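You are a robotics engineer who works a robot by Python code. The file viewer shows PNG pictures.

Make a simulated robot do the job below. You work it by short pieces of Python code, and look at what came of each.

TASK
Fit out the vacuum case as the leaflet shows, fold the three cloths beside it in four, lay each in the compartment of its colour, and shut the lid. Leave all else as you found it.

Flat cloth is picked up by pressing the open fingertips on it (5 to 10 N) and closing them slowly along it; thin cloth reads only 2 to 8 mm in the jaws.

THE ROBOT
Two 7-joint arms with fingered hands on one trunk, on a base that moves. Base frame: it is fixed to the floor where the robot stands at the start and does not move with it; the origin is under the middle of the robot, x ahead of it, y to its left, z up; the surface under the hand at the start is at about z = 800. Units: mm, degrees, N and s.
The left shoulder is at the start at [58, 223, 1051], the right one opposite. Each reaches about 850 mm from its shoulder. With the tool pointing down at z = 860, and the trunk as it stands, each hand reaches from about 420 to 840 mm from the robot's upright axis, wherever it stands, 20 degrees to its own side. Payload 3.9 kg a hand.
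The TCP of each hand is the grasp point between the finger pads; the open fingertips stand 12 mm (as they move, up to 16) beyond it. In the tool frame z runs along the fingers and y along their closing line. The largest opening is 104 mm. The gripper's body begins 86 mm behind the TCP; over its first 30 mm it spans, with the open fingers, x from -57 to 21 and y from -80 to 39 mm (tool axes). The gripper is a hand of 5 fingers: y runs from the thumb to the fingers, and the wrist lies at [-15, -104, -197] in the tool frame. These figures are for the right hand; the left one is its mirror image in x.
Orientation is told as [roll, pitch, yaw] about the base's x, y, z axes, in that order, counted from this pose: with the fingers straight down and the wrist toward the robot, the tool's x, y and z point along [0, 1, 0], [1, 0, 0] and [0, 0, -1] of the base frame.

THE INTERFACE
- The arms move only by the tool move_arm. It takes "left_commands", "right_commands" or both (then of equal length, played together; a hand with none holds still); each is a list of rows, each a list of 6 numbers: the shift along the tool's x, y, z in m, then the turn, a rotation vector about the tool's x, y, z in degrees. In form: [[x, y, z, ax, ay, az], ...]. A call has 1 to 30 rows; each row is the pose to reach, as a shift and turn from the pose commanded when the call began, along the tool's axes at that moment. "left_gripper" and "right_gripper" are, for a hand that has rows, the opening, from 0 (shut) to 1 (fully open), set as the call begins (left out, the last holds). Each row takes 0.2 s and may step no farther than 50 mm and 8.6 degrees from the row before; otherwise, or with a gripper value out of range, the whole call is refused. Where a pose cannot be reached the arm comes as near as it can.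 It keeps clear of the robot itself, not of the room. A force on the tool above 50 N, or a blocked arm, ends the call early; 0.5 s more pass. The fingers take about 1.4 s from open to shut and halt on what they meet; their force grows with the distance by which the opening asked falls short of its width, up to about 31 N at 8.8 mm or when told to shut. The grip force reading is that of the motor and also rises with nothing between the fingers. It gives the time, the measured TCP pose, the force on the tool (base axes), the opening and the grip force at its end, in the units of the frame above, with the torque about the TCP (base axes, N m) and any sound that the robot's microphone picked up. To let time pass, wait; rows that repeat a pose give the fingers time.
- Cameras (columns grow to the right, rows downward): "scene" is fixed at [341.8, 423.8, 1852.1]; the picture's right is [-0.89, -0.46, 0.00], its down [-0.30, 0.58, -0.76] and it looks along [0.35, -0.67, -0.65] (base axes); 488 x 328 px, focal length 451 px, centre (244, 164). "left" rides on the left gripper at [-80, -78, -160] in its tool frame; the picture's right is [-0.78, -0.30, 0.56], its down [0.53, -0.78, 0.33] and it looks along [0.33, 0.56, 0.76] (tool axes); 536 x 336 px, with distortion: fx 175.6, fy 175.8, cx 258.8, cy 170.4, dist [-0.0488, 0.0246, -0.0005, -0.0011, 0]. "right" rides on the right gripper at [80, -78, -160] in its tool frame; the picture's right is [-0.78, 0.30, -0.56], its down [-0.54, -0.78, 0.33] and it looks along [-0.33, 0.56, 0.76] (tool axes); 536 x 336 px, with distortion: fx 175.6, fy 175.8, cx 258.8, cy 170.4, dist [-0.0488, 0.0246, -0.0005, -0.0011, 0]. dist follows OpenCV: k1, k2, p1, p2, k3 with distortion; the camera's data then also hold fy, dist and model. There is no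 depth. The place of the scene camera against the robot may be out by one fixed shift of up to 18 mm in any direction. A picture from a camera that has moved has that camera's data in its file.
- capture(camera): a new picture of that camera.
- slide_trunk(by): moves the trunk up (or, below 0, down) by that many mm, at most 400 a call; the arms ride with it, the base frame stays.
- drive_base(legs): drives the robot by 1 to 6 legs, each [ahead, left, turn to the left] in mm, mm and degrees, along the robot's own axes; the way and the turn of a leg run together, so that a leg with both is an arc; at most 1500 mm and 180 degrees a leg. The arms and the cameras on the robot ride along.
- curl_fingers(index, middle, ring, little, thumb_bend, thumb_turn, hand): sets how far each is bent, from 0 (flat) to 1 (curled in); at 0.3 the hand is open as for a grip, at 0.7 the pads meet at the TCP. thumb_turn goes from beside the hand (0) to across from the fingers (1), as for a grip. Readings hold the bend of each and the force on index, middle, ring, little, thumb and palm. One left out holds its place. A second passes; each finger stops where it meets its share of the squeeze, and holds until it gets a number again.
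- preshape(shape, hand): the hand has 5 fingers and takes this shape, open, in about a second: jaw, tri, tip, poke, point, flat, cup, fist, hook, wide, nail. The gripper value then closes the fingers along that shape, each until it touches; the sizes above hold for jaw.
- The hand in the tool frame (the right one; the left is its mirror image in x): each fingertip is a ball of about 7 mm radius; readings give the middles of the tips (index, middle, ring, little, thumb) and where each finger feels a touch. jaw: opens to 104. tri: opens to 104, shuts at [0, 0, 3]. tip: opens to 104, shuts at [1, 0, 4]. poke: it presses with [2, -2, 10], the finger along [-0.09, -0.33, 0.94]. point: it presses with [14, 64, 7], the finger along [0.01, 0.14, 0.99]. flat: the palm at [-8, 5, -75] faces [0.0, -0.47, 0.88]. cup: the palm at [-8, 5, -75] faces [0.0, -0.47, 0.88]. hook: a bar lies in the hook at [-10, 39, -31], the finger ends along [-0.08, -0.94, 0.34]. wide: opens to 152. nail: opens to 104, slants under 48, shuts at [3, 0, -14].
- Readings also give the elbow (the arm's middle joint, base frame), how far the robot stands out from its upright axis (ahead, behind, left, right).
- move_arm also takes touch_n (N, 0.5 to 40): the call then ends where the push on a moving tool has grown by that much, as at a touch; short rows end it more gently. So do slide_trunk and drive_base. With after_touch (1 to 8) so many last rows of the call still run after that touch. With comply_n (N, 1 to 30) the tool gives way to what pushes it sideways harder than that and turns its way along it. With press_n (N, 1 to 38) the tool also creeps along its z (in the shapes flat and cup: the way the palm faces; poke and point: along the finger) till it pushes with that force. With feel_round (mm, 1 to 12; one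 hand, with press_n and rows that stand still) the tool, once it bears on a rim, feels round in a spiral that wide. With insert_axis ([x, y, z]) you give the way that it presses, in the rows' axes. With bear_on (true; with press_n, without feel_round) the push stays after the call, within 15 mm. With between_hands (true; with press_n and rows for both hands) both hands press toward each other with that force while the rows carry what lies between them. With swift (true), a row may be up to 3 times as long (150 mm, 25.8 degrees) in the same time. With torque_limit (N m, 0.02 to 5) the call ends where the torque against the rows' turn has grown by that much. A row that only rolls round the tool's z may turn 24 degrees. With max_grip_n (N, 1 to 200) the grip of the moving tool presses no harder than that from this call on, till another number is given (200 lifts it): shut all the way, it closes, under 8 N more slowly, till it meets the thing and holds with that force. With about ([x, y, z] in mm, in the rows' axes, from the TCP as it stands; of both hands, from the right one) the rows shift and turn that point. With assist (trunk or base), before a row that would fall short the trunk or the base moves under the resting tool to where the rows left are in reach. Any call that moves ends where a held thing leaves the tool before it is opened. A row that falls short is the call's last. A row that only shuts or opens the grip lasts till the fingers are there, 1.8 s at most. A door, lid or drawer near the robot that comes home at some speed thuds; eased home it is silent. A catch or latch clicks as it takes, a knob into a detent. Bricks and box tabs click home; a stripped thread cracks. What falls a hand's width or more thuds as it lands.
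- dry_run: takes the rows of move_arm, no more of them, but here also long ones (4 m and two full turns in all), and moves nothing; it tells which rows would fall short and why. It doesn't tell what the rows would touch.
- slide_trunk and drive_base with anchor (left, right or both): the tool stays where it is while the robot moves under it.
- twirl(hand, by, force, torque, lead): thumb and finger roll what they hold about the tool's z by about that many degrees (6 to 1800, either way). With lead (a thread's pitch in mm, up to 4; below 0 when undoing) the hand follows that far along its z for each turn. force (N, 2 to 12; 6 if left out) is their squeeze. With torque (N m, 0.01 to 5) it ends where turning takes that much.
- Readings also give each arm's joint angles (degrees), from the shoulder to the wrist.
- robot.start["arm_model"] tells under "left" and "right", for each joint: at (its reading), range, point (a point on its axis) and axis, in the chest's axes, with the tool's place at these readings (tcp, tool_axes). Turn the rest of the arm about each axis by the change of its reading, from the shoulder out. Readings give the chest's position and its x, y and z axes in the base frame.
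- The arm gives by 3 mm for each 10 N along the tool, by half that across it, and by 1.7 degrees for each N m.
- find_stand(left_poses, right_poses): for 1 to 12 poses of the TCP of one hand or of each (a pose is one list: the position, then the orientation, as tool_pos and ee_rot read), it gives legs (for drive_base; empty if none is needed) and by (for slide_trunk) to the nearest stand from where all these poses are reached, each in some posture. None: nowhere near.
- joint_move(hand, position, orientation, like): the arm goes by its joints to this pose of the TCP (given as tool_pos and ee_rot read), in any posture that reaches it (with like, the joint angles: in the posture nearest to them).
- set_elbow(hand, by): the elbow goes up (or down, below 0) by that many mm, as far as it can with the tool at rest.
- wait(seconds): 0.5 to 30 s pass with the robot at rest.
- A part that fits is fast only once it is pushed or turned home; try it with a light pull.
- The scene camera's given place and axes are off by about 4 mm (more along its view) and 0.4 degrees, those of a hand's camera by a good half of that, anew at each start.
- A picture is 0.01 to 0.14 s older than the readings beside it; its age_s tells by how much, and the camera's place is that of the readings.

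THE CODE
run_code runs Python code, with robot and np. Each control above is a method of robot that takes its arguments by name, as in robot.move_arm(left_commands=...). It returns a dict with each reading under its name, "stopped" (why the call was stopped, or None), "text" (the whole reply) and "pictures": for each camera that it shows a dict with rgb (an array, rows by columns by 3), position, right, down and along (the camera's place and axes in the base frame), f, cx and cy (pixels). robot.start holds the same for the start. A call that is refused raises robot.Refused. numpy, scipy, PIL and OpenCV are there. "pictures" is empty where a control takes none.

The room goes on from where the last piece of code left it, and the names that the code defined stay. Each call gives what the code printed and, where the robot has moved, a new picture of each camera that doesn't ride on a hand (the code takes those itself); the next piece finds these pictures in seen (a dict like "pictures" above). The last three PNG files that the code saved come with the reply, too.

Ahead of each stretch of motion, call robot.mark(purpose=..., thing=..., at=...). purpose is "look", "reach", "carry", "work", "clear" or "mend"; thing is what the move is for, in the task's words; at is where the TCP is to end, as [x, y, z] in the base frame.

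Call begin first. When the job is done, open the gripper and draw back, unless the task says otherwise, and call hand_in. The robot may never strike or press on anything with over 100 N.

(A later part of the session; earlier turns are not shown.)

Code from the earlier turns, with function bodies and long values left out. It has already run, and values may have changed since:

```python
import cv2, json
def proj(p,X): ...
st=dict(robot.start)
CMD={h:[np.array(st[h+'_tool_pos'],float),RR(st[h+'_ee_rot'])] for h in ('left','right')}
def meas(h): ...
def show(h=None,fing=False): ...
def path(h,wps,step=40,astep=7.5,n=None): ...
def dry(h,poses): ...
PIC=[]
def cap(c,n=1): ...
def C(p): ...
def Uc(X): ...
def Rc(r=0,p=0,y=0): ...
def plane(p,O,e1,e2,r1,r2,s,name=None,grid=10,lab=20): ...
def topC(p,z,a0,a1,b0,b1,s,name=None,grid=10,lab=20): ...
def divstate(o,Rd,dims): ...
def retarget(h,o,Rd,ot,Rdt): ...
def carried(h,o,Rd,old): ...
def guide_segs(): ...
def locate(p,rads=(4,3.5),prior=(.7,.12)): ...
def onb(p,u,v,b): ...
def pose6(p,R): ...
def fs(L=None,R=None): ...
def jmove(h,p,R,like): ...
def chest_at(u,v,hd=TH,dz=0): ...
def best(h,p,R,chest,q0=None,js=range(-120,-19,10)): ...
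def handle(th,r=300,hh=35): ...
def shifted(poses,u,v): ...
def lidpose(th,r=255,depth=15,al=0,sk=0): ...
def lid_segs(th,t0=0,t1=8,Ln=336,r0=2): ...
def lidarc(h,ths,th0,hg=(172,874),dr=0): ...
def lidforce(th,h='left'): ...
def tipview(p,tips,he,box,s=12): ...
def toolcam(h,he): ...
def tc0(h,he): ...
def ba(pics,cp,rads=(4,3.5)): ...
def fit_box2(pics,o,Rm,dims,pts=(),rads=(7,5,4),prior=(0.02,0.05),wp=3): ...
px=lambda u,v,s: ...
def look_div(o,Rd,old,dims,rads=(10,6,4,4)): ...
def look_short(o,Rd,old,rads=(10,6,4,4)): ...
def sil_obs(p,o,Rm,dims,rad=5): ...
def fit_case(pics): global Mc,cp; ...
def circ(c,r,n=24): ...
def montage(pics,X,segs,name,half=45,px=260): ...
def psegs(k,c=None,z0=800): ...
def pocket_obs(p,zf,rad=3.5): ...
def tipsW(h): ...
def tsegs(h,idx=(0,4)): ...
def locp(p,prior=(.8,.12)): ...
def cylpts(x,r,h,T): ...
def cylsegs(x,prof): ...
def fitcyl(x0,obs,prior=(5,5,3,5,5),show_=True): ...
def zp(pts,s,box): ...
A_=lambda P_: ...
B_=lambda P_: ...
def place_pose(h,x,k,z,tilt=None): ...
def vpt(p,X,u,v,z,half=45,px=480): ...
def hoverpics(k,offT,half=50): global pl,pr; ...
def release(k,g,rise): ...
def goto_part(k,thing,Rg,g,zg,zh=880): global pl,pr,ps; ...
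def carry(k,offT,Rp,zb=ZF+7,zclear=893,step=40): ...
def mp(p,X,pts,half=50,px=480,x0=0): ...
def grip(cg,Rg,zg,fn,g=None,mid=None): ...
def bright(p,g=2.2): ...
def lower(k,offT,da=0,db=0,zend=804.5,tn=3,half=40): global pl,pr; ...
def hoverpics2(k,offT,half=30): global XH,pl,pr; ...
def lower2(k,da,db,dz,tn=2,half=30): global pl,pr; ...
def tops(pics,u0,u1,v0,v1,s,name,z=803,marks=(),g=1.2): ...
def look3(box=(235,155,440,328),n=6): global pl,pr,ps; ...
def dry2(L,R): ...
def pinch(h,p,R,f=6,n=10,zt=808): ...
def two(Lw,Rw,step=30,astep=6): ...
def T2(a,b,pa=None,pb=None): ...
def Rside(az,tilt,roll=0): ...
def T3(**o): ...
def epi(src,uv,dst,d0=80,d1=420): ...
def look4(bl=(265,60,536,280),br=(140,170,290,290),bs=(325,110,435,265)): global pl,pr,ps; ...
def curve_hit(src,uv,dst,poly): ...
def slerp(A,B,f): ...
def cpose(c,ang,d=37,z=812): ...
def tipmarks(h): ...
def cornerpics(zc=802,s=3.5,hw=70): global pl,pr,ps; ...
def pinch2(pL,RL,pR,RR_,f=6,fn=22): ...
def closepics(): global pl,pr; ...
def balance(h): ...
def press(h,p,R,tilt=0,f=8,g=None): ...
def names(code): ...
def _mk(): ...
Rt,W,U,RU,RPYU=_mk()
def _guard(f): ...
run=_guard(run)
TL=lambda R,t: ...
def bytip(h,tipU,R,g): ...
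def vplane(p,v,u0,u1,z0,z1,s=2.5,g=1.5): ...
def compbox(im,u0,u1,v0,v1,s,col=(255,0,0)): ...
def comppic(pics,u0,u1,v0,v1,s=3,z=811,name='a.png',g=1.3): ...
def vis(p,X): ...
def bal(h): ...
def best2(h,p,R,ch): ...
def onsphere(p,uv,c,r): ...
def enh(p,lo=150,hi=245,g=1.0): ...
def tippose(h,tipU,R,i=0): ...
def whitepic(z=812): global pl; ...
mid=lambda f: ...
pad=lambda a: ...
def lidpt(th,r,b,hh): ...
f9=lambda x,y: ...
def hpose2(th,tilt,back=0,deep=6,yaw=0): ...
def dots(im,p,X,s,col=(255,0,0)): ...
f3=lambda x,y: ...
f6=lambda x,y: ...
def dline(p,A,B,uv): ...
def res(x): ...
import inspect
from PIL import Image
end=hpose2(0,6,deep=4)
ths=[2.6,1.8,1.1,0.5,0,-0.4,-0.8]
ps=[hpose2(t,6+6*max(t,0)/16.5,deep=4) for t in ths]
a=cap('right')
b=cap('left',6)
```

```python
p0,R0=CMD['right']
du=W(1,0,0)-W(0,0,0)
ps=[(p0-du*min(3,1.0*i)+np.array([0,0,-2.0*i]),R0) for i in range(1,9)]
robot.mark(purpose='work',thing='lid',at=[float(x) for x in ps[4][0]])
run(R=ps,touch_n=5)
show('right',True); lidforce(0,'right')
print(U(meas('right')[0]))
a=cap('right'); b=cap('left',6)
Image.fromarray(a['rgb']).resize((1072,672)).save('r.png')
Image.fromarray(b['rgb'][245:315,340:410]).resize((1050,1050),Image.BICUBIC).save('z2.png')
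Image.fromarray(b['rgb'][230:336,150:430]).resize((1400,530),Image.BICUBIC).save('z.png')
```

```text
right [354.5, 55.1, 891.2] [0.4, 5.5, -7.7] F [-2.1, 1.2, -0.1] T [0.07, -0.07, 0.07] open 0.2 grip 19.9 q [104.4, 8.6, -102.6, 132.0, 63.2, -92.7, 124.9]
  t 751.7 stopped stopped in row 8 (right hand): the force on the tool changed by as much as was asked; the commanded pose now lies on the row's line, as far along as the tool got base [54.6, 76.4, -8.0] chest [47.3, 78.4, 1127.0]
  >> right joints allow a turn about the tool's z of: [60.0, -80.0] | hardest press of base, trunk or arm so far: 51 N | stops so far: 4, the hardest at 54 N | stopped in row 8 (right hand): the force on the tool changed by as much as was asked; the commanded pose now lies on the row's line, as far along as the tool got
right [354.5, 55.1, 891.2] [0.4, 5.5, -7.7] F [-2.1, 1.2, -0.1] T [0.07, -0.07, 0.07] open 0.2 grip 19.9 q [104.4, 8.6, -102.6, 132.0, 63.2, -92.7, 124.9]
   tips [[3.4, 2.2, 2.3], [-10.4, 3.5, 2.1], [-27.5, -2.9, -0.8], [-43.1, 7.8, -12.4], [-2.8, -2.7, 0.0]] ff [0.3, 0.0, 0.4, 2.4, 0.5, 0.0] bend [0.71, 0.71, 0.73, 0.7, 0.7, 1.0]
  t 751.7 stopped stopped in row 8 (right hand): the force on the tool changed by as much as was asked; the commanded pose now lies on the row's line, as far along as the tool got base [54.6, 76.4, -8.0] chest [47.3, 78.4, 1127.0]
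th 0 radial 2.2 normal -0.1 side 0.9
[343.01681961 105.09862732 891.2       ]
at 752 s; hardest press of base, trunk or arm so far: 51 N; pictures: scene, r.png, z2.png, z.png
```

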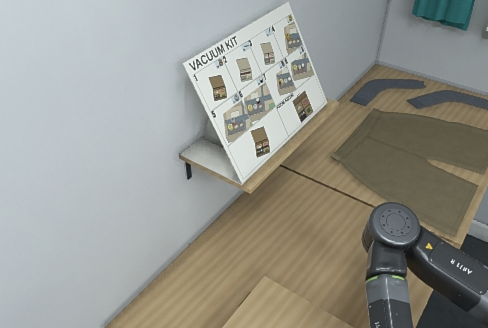

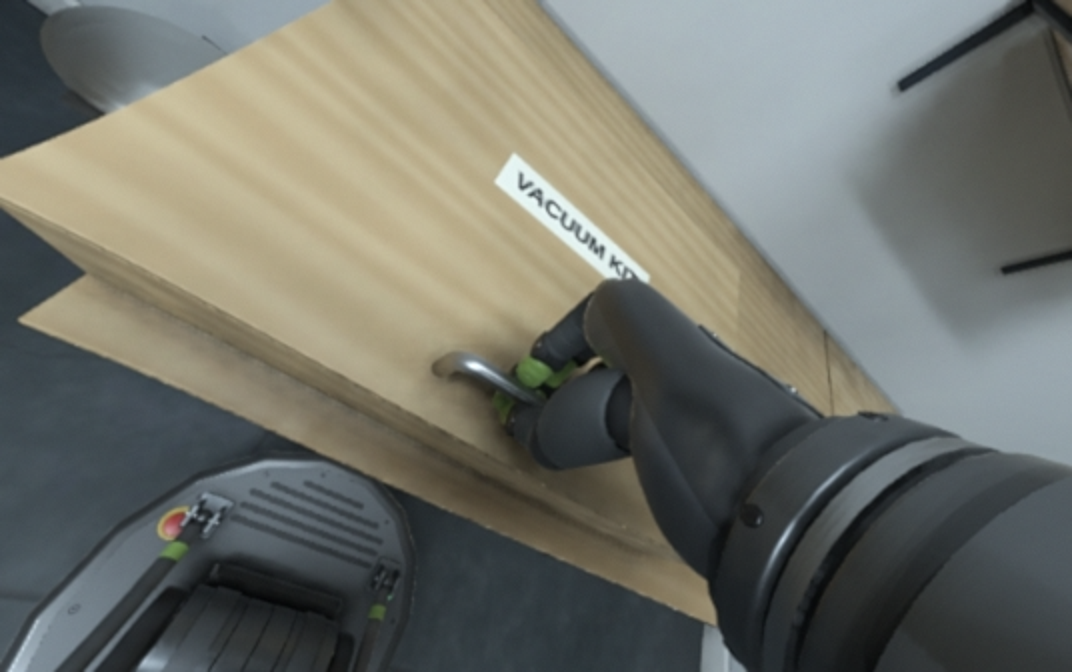

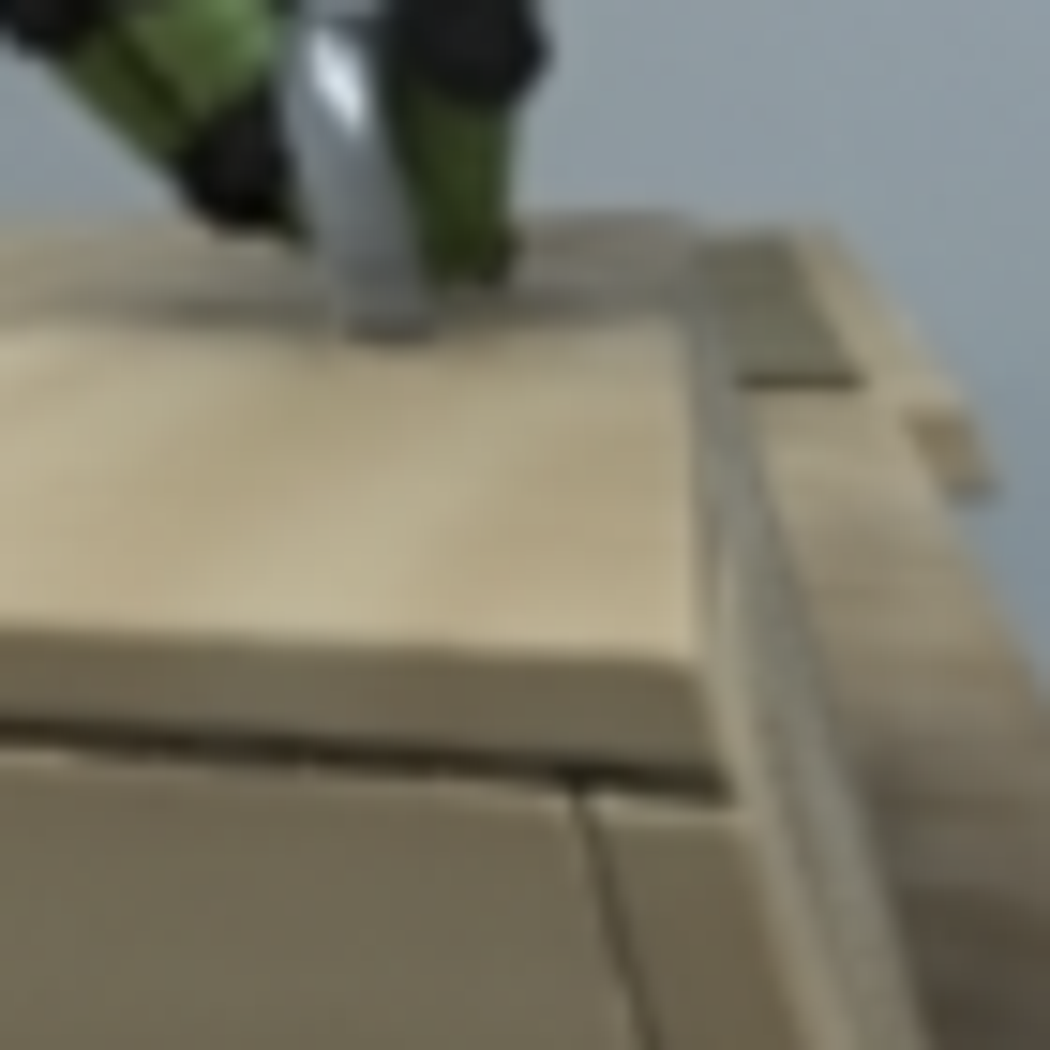

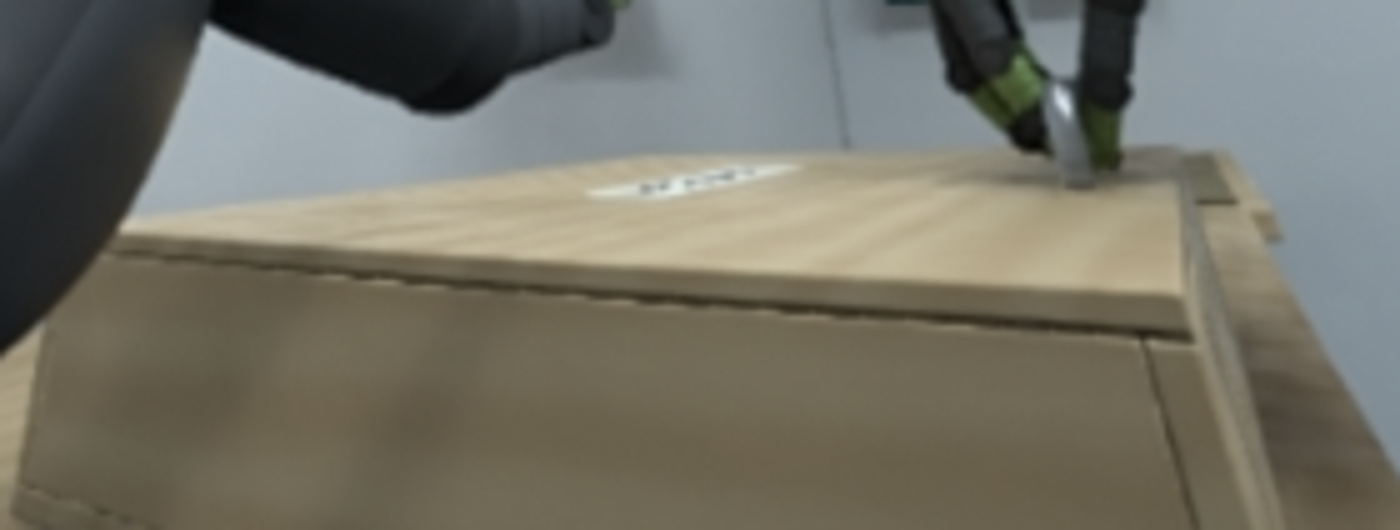

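```python
print(CMD['right'][0], meas('right')[0])
p0,R0=CMD['right']
zz=np.array([0,0,1.0])
pr=p0+zz*150+du*10; Rr=TL(RU(0,0,0),8)
print(dry('right',path('right',[(p0+zz*50,R0),(pr,Rr)])))
pl,Rl=CMD['left']
dv=W(0,1,0)-W(0,0,0)
for d in [zz*70+dv*10, zz*70-du*30+dv*10, zz*70]:
    print(d,dry('left',path('left',[(pl+d,Rl)])))
print(st['left_elbow'] if 'left_elbow' in st else [k for k in st if 'elbow' in k])
```

```text
[354.5  55.1 891.2] [354.5  55.1 891.2]
every row is in reach
right fingertips at the last pose, as now bent (base frame): [[352.0, 59.0, 1037.0], [350.0, 46.0, 1037.0], [340.0, 31.0, 1042.0], [348.0, 12.0, 1049.0], [346.0, 55.0, 1040.0]]
[ 1.42628934  9.89776231 70.        ] every row is in reach
left fingertips at the last pose, as now bent (base frame): [[459.0, 310.0, 1052.0], [474.0, 308.0, 1045.0], [490.0, 310.0, 1041.0], [507.0, 320.0, 1040.0], [450.0, 312.0, 1006.0]]
[-28.26699759  14.17663032  70.        ] every row is in reach
left fingertips at the last pose, as now bent (base frame): [[429.0, 314.0, 1052.0], [445.0, 312.0, 1045.0], [461.0, 314.0, 1041.0], [477.0, 324.0, 1040.0], [421.0, 316.0, 1006.0]]
[ 0.  0. 70.] every row is in reach
left fingertips at the last pose, as now bent (base frame): [[457.0, 300.0, 1052.0], [473.0, 298.0, 1046.0], [489.0, 300.0, 1041.0], [506.0, 310.0, 1040.0], [449.0, 302.0, 1006.0]]
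[169.0, 430.4, 831.9]
at 752 s; hardest press of base, trunk or arm so far: 51 N; pictures: scene
```

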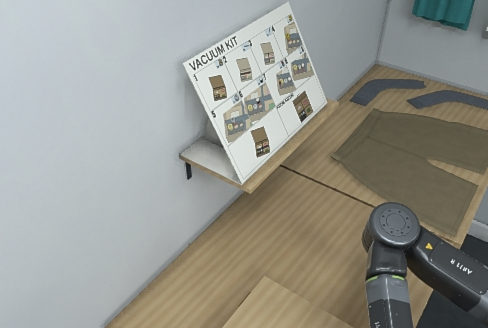

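```python
robot.mark(purpose='clear',thing='lid',at=[float(x) for x in pr])
run(R=[(p0+zz*z,R0) for z in (2,3.5,4.5,5,12,28,50)],rg=0.4,touch_n=8)
show('right',True)
if not st['stopped']:
    L,R=two([(pl+zz*70-du*30+dv*10,Rl,25)],[(pr,Rr)])
    run(L=L,R=R,lg=1.0,rg=1.0)
show(None,True)
a=cap('right',4); b=cap('left',4)
Image.fromarray(a['rgb']).resize((1072,672),Image.BICUBIC).save('r.png'); Image.fromarray(b['rgb']).resize((1072,672),Image.BICUBIC).save('l.png')
s=cap('scene',3); Image.fromarray(s['rgb']).resize((976,656),Image.BICUBIC).save('s.png')
```

```text
right [350.4, 56.8, 940.1] [-0.1, 6.0, -8.3] F [0.5, 0.2, -0.2] T [0.01, 0.0, 0.0] open 41.7 grip 0.1 q [108.9, 9.5, -94.5, 132.1, 72.8, -95.8, 122.4]
  t 754.7 stopped None base [54.6, 76.4, -8.0] chest [46.4, 78.3, 1126.8]
  >> right joints allow a turn about the tool's z of: [60.0, -270.0] | hardest press of base, trunk or arm so far: 51 N | stops so far: 4, the hardest at 54 N
right [350.4, 56.8, 940.1] [-0.1, 6.0, -8.3] F [0.5, 0.2, -0.2] T [0.01, 0.0, 0.0] open 41.7 grip 0.1 q [108.9, 9.5, -94.5, 132.1, 72.8, -95.8, 122.4]
   tips [[5.8, 27.9, 3.8], [-11.2, 28.1, 3.9], [-27.2, 28.6, 0.0], [-42.9, 30.9, -12.3], [0.0, -29.9, 2.9]] ff [0.0, 0.0, 0.0, 0.0, 0.0, 0.0] bend [0.54, 0.54, 0.54, 0.54, 0.54, 1.0]
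  t 754.7 stopped None base [54.6, 76.4, -8.0] chest [46.4, 78.3, 1126.8]
left [428.3, 317.9, 1026.8] [-90.6, -71.9, -7.2] F [-0.2, -0.4, -0.2] T [0.0, 0.01, -0.03] open 97.9 grip 0.1 q [6.6, 23.1, 30.4, 99.9, 146.8, -86.1, -42.9]
right [349.7, 57.4, 1041.4] [0.7, 14.2, -16.1] F [-0.1, 0.2, -0.5] T [0.03, 0.0, 0.01] open 97.0 grip 0.1 q [120.0, 13.5, -83.3, 122.1, 96.8, -97.1, 117.0]
  t 756.4 stopped None base [54.6, 76.4, -8.0] chest [46.4, 78.3, 1126.7]
  >> left joints allow a turn about the tool's z of: [70.0, -220.0] | right joints allow a turn about the tool's z of: [100.0, -260.0] | hardest press of base, trunk or arm so far: 51 N | stops so far: 4, the hardest at 54 N
left [428.3, 317.9, 1026.8] [-90.6, -71.9, -7.2] F [-0.2, -0.4, -0.2] T [0.0, 0.01, -0.03] open 97.9 grip 0.1 q [6.6, 23.1, 30.4, 99.9, 146.8, -86.1, -42.9]
   tips [[-6.1, 57.9, 3.1], [10.5, 58.8, 4.0], [26.2, 58.7, 0.2], [43.3, 57.0, -18.7], [-0.3, -59.3, 1.4]] ff [0.0, 0.0, 0.0, 0.0, 0.0, 0.1] bend [0.3, 0.3, 0.3, 0.3, 0.35, 0.98]
right [349.7, 57.4, 1041.4] [0.7, 14.2, -16.1] F [-0.1, 0.2, -0.5] T [0.03, 0.0, 0.01] open 97.0 grip 0.1 q [120.0, 13.5, -83.3, 122.1, 96.8, -97.1, 117.0]
   tips [[5.5, 57.9, 2.8], [-11.0, 59.3, 4.6], [-26.3, 60.1, -0.1], [-42.5, 54.5, -18.1], [-0.2, -59.3, 1.1]] ff [0.0, 0.0, 0.0, 0.1, 0.0, 0.0] bend [0.3, 0.3, 0.3, 0.33, 0.35, 0.97]
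  t 756.4 stopped None base [54.6, 76.4, -8.0] chest [46.4, 78.3, 1126.7]
at 758 s; hardest press of base, trunk or arm so far: 51 N; pictures: scene, r.png, l.png, s.png
```

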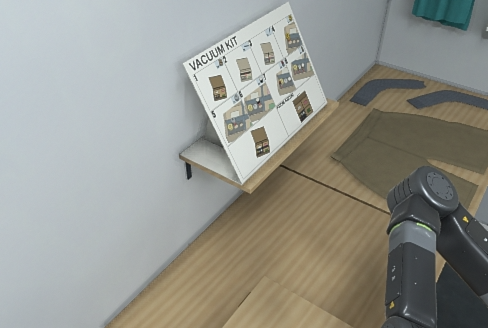

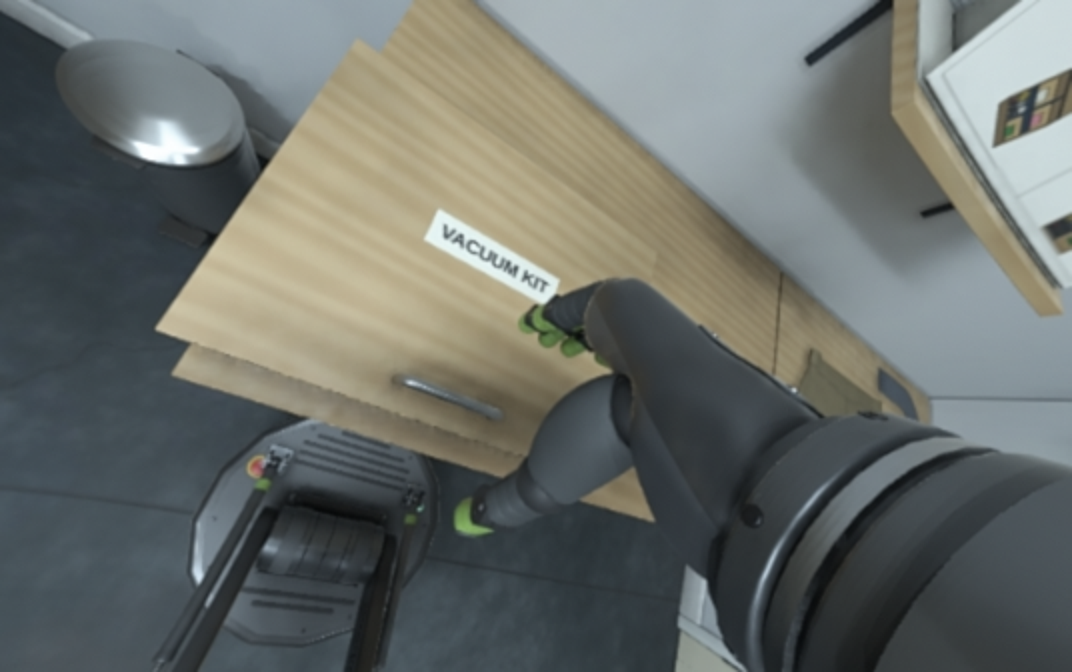

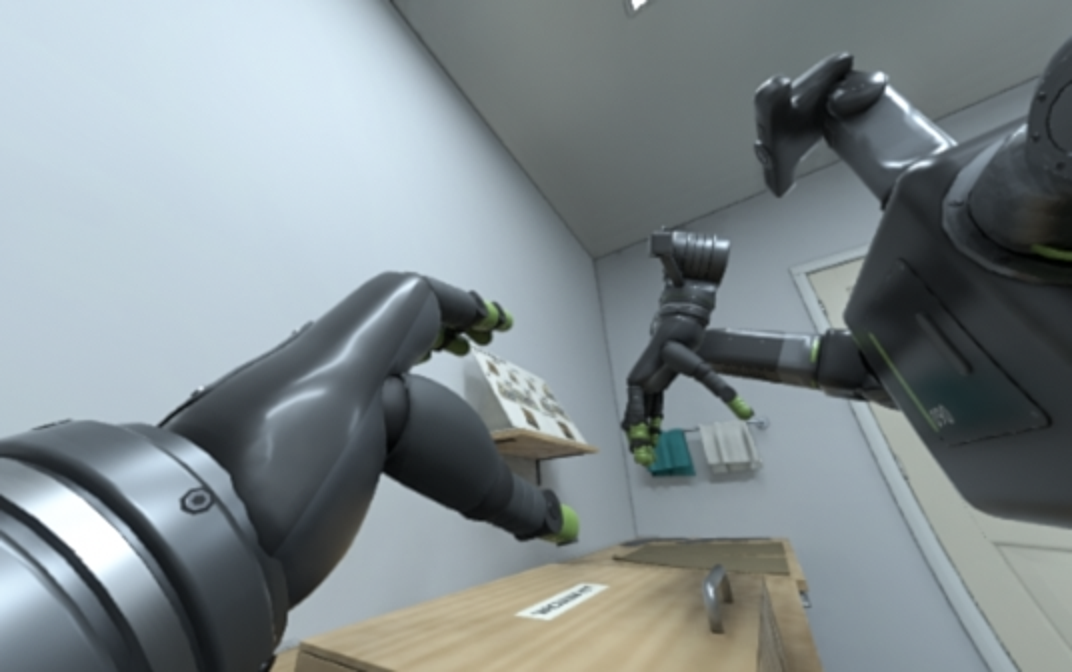

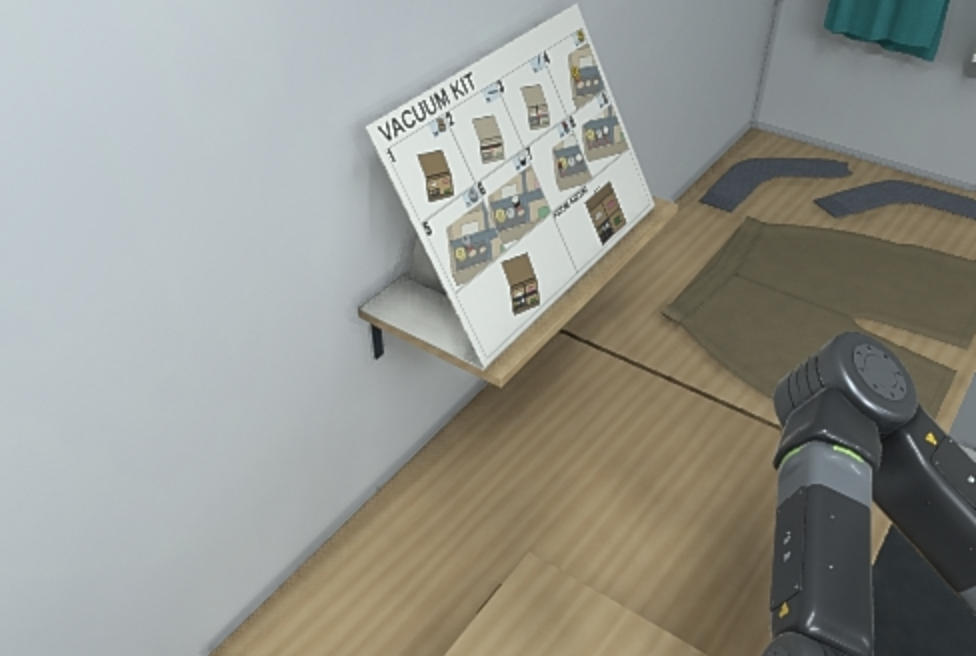

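```python
sc=[p for p in PIC if p['cam']=='scene']
now=cap('scene',6)
im0=np.array(seen['scene']['rgb'])
# lid's right edge in the scene picture against the model at 0, 1 and 2 degrees
x0,y0,x1,y1=210,265,370,328; S=8
big=cv2.resize(now['rgb'][y0:y1,x0:x1],None,fx=S,fy=S,interpolation=cv2.INTER_CUBIC)
for th,col in((0,(255,0,0)),(3,(0,0,255))):
    X=np.array([lidpt(th,r,-223,5) for r in np.linspace(2,336,40)])
    for q in (proj(C(now),X)+0.5-[x0,y0])*S: cv2.circle(big,(int(q[0]),int(q[1])),1,col,-1)
Image.fromarray(big).save('s.png')
b=cap('left',6); x0,y0,x1,y1=130,262,420,336; S=5
big=cv2.resize(b['rgb'][y0:y1,x0:x1],None,fx=S,fy=S,interpolation=cv2.INTER_CUBIC); Image.fromarray(big).save('l.png')
a=cap('right',6); x0,y0,x1,y1=60,150,280,250; S=6
big=cv2.resize(a['rgb'][y0:y1,x0:x1],None,fx=S,fy=S,interpolation=cv2.INTER_CUBIC); Image.fromarray(big).save('r.png')
```

```text
at 763 s; hardest press of base, trunk or arm so far: 51 N; pictures: s.png, l.png, r.png
```

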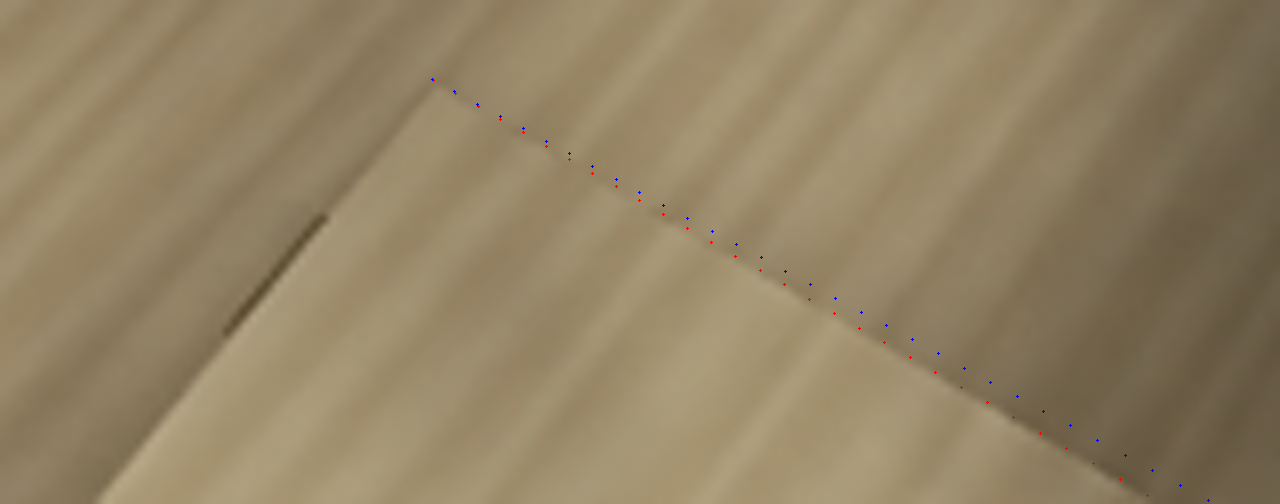

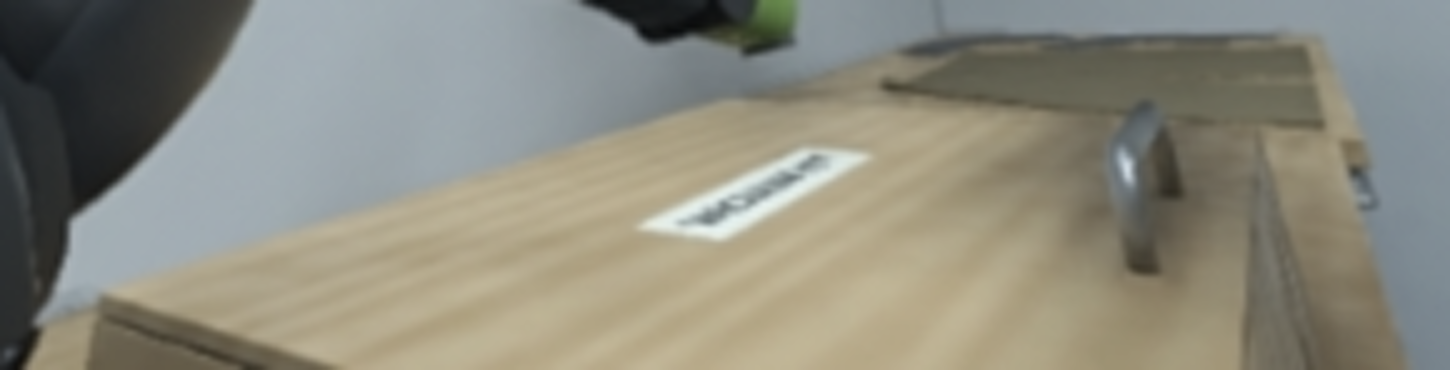

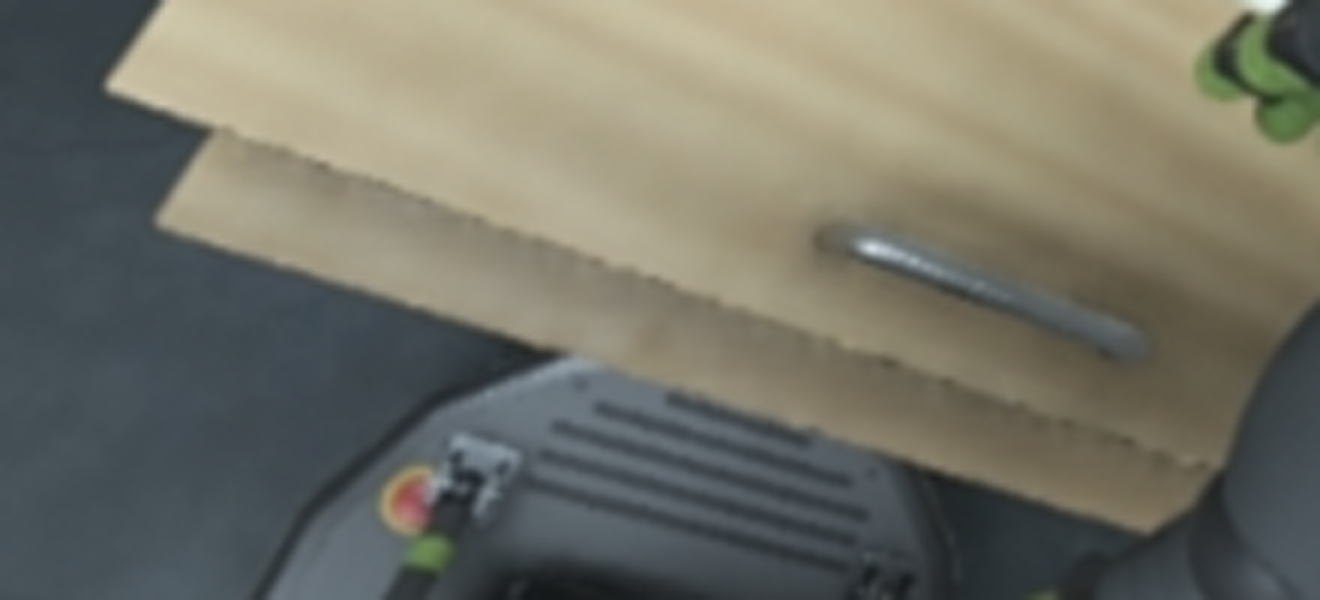

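Request:
hand_in()

```text
Handed in.
```

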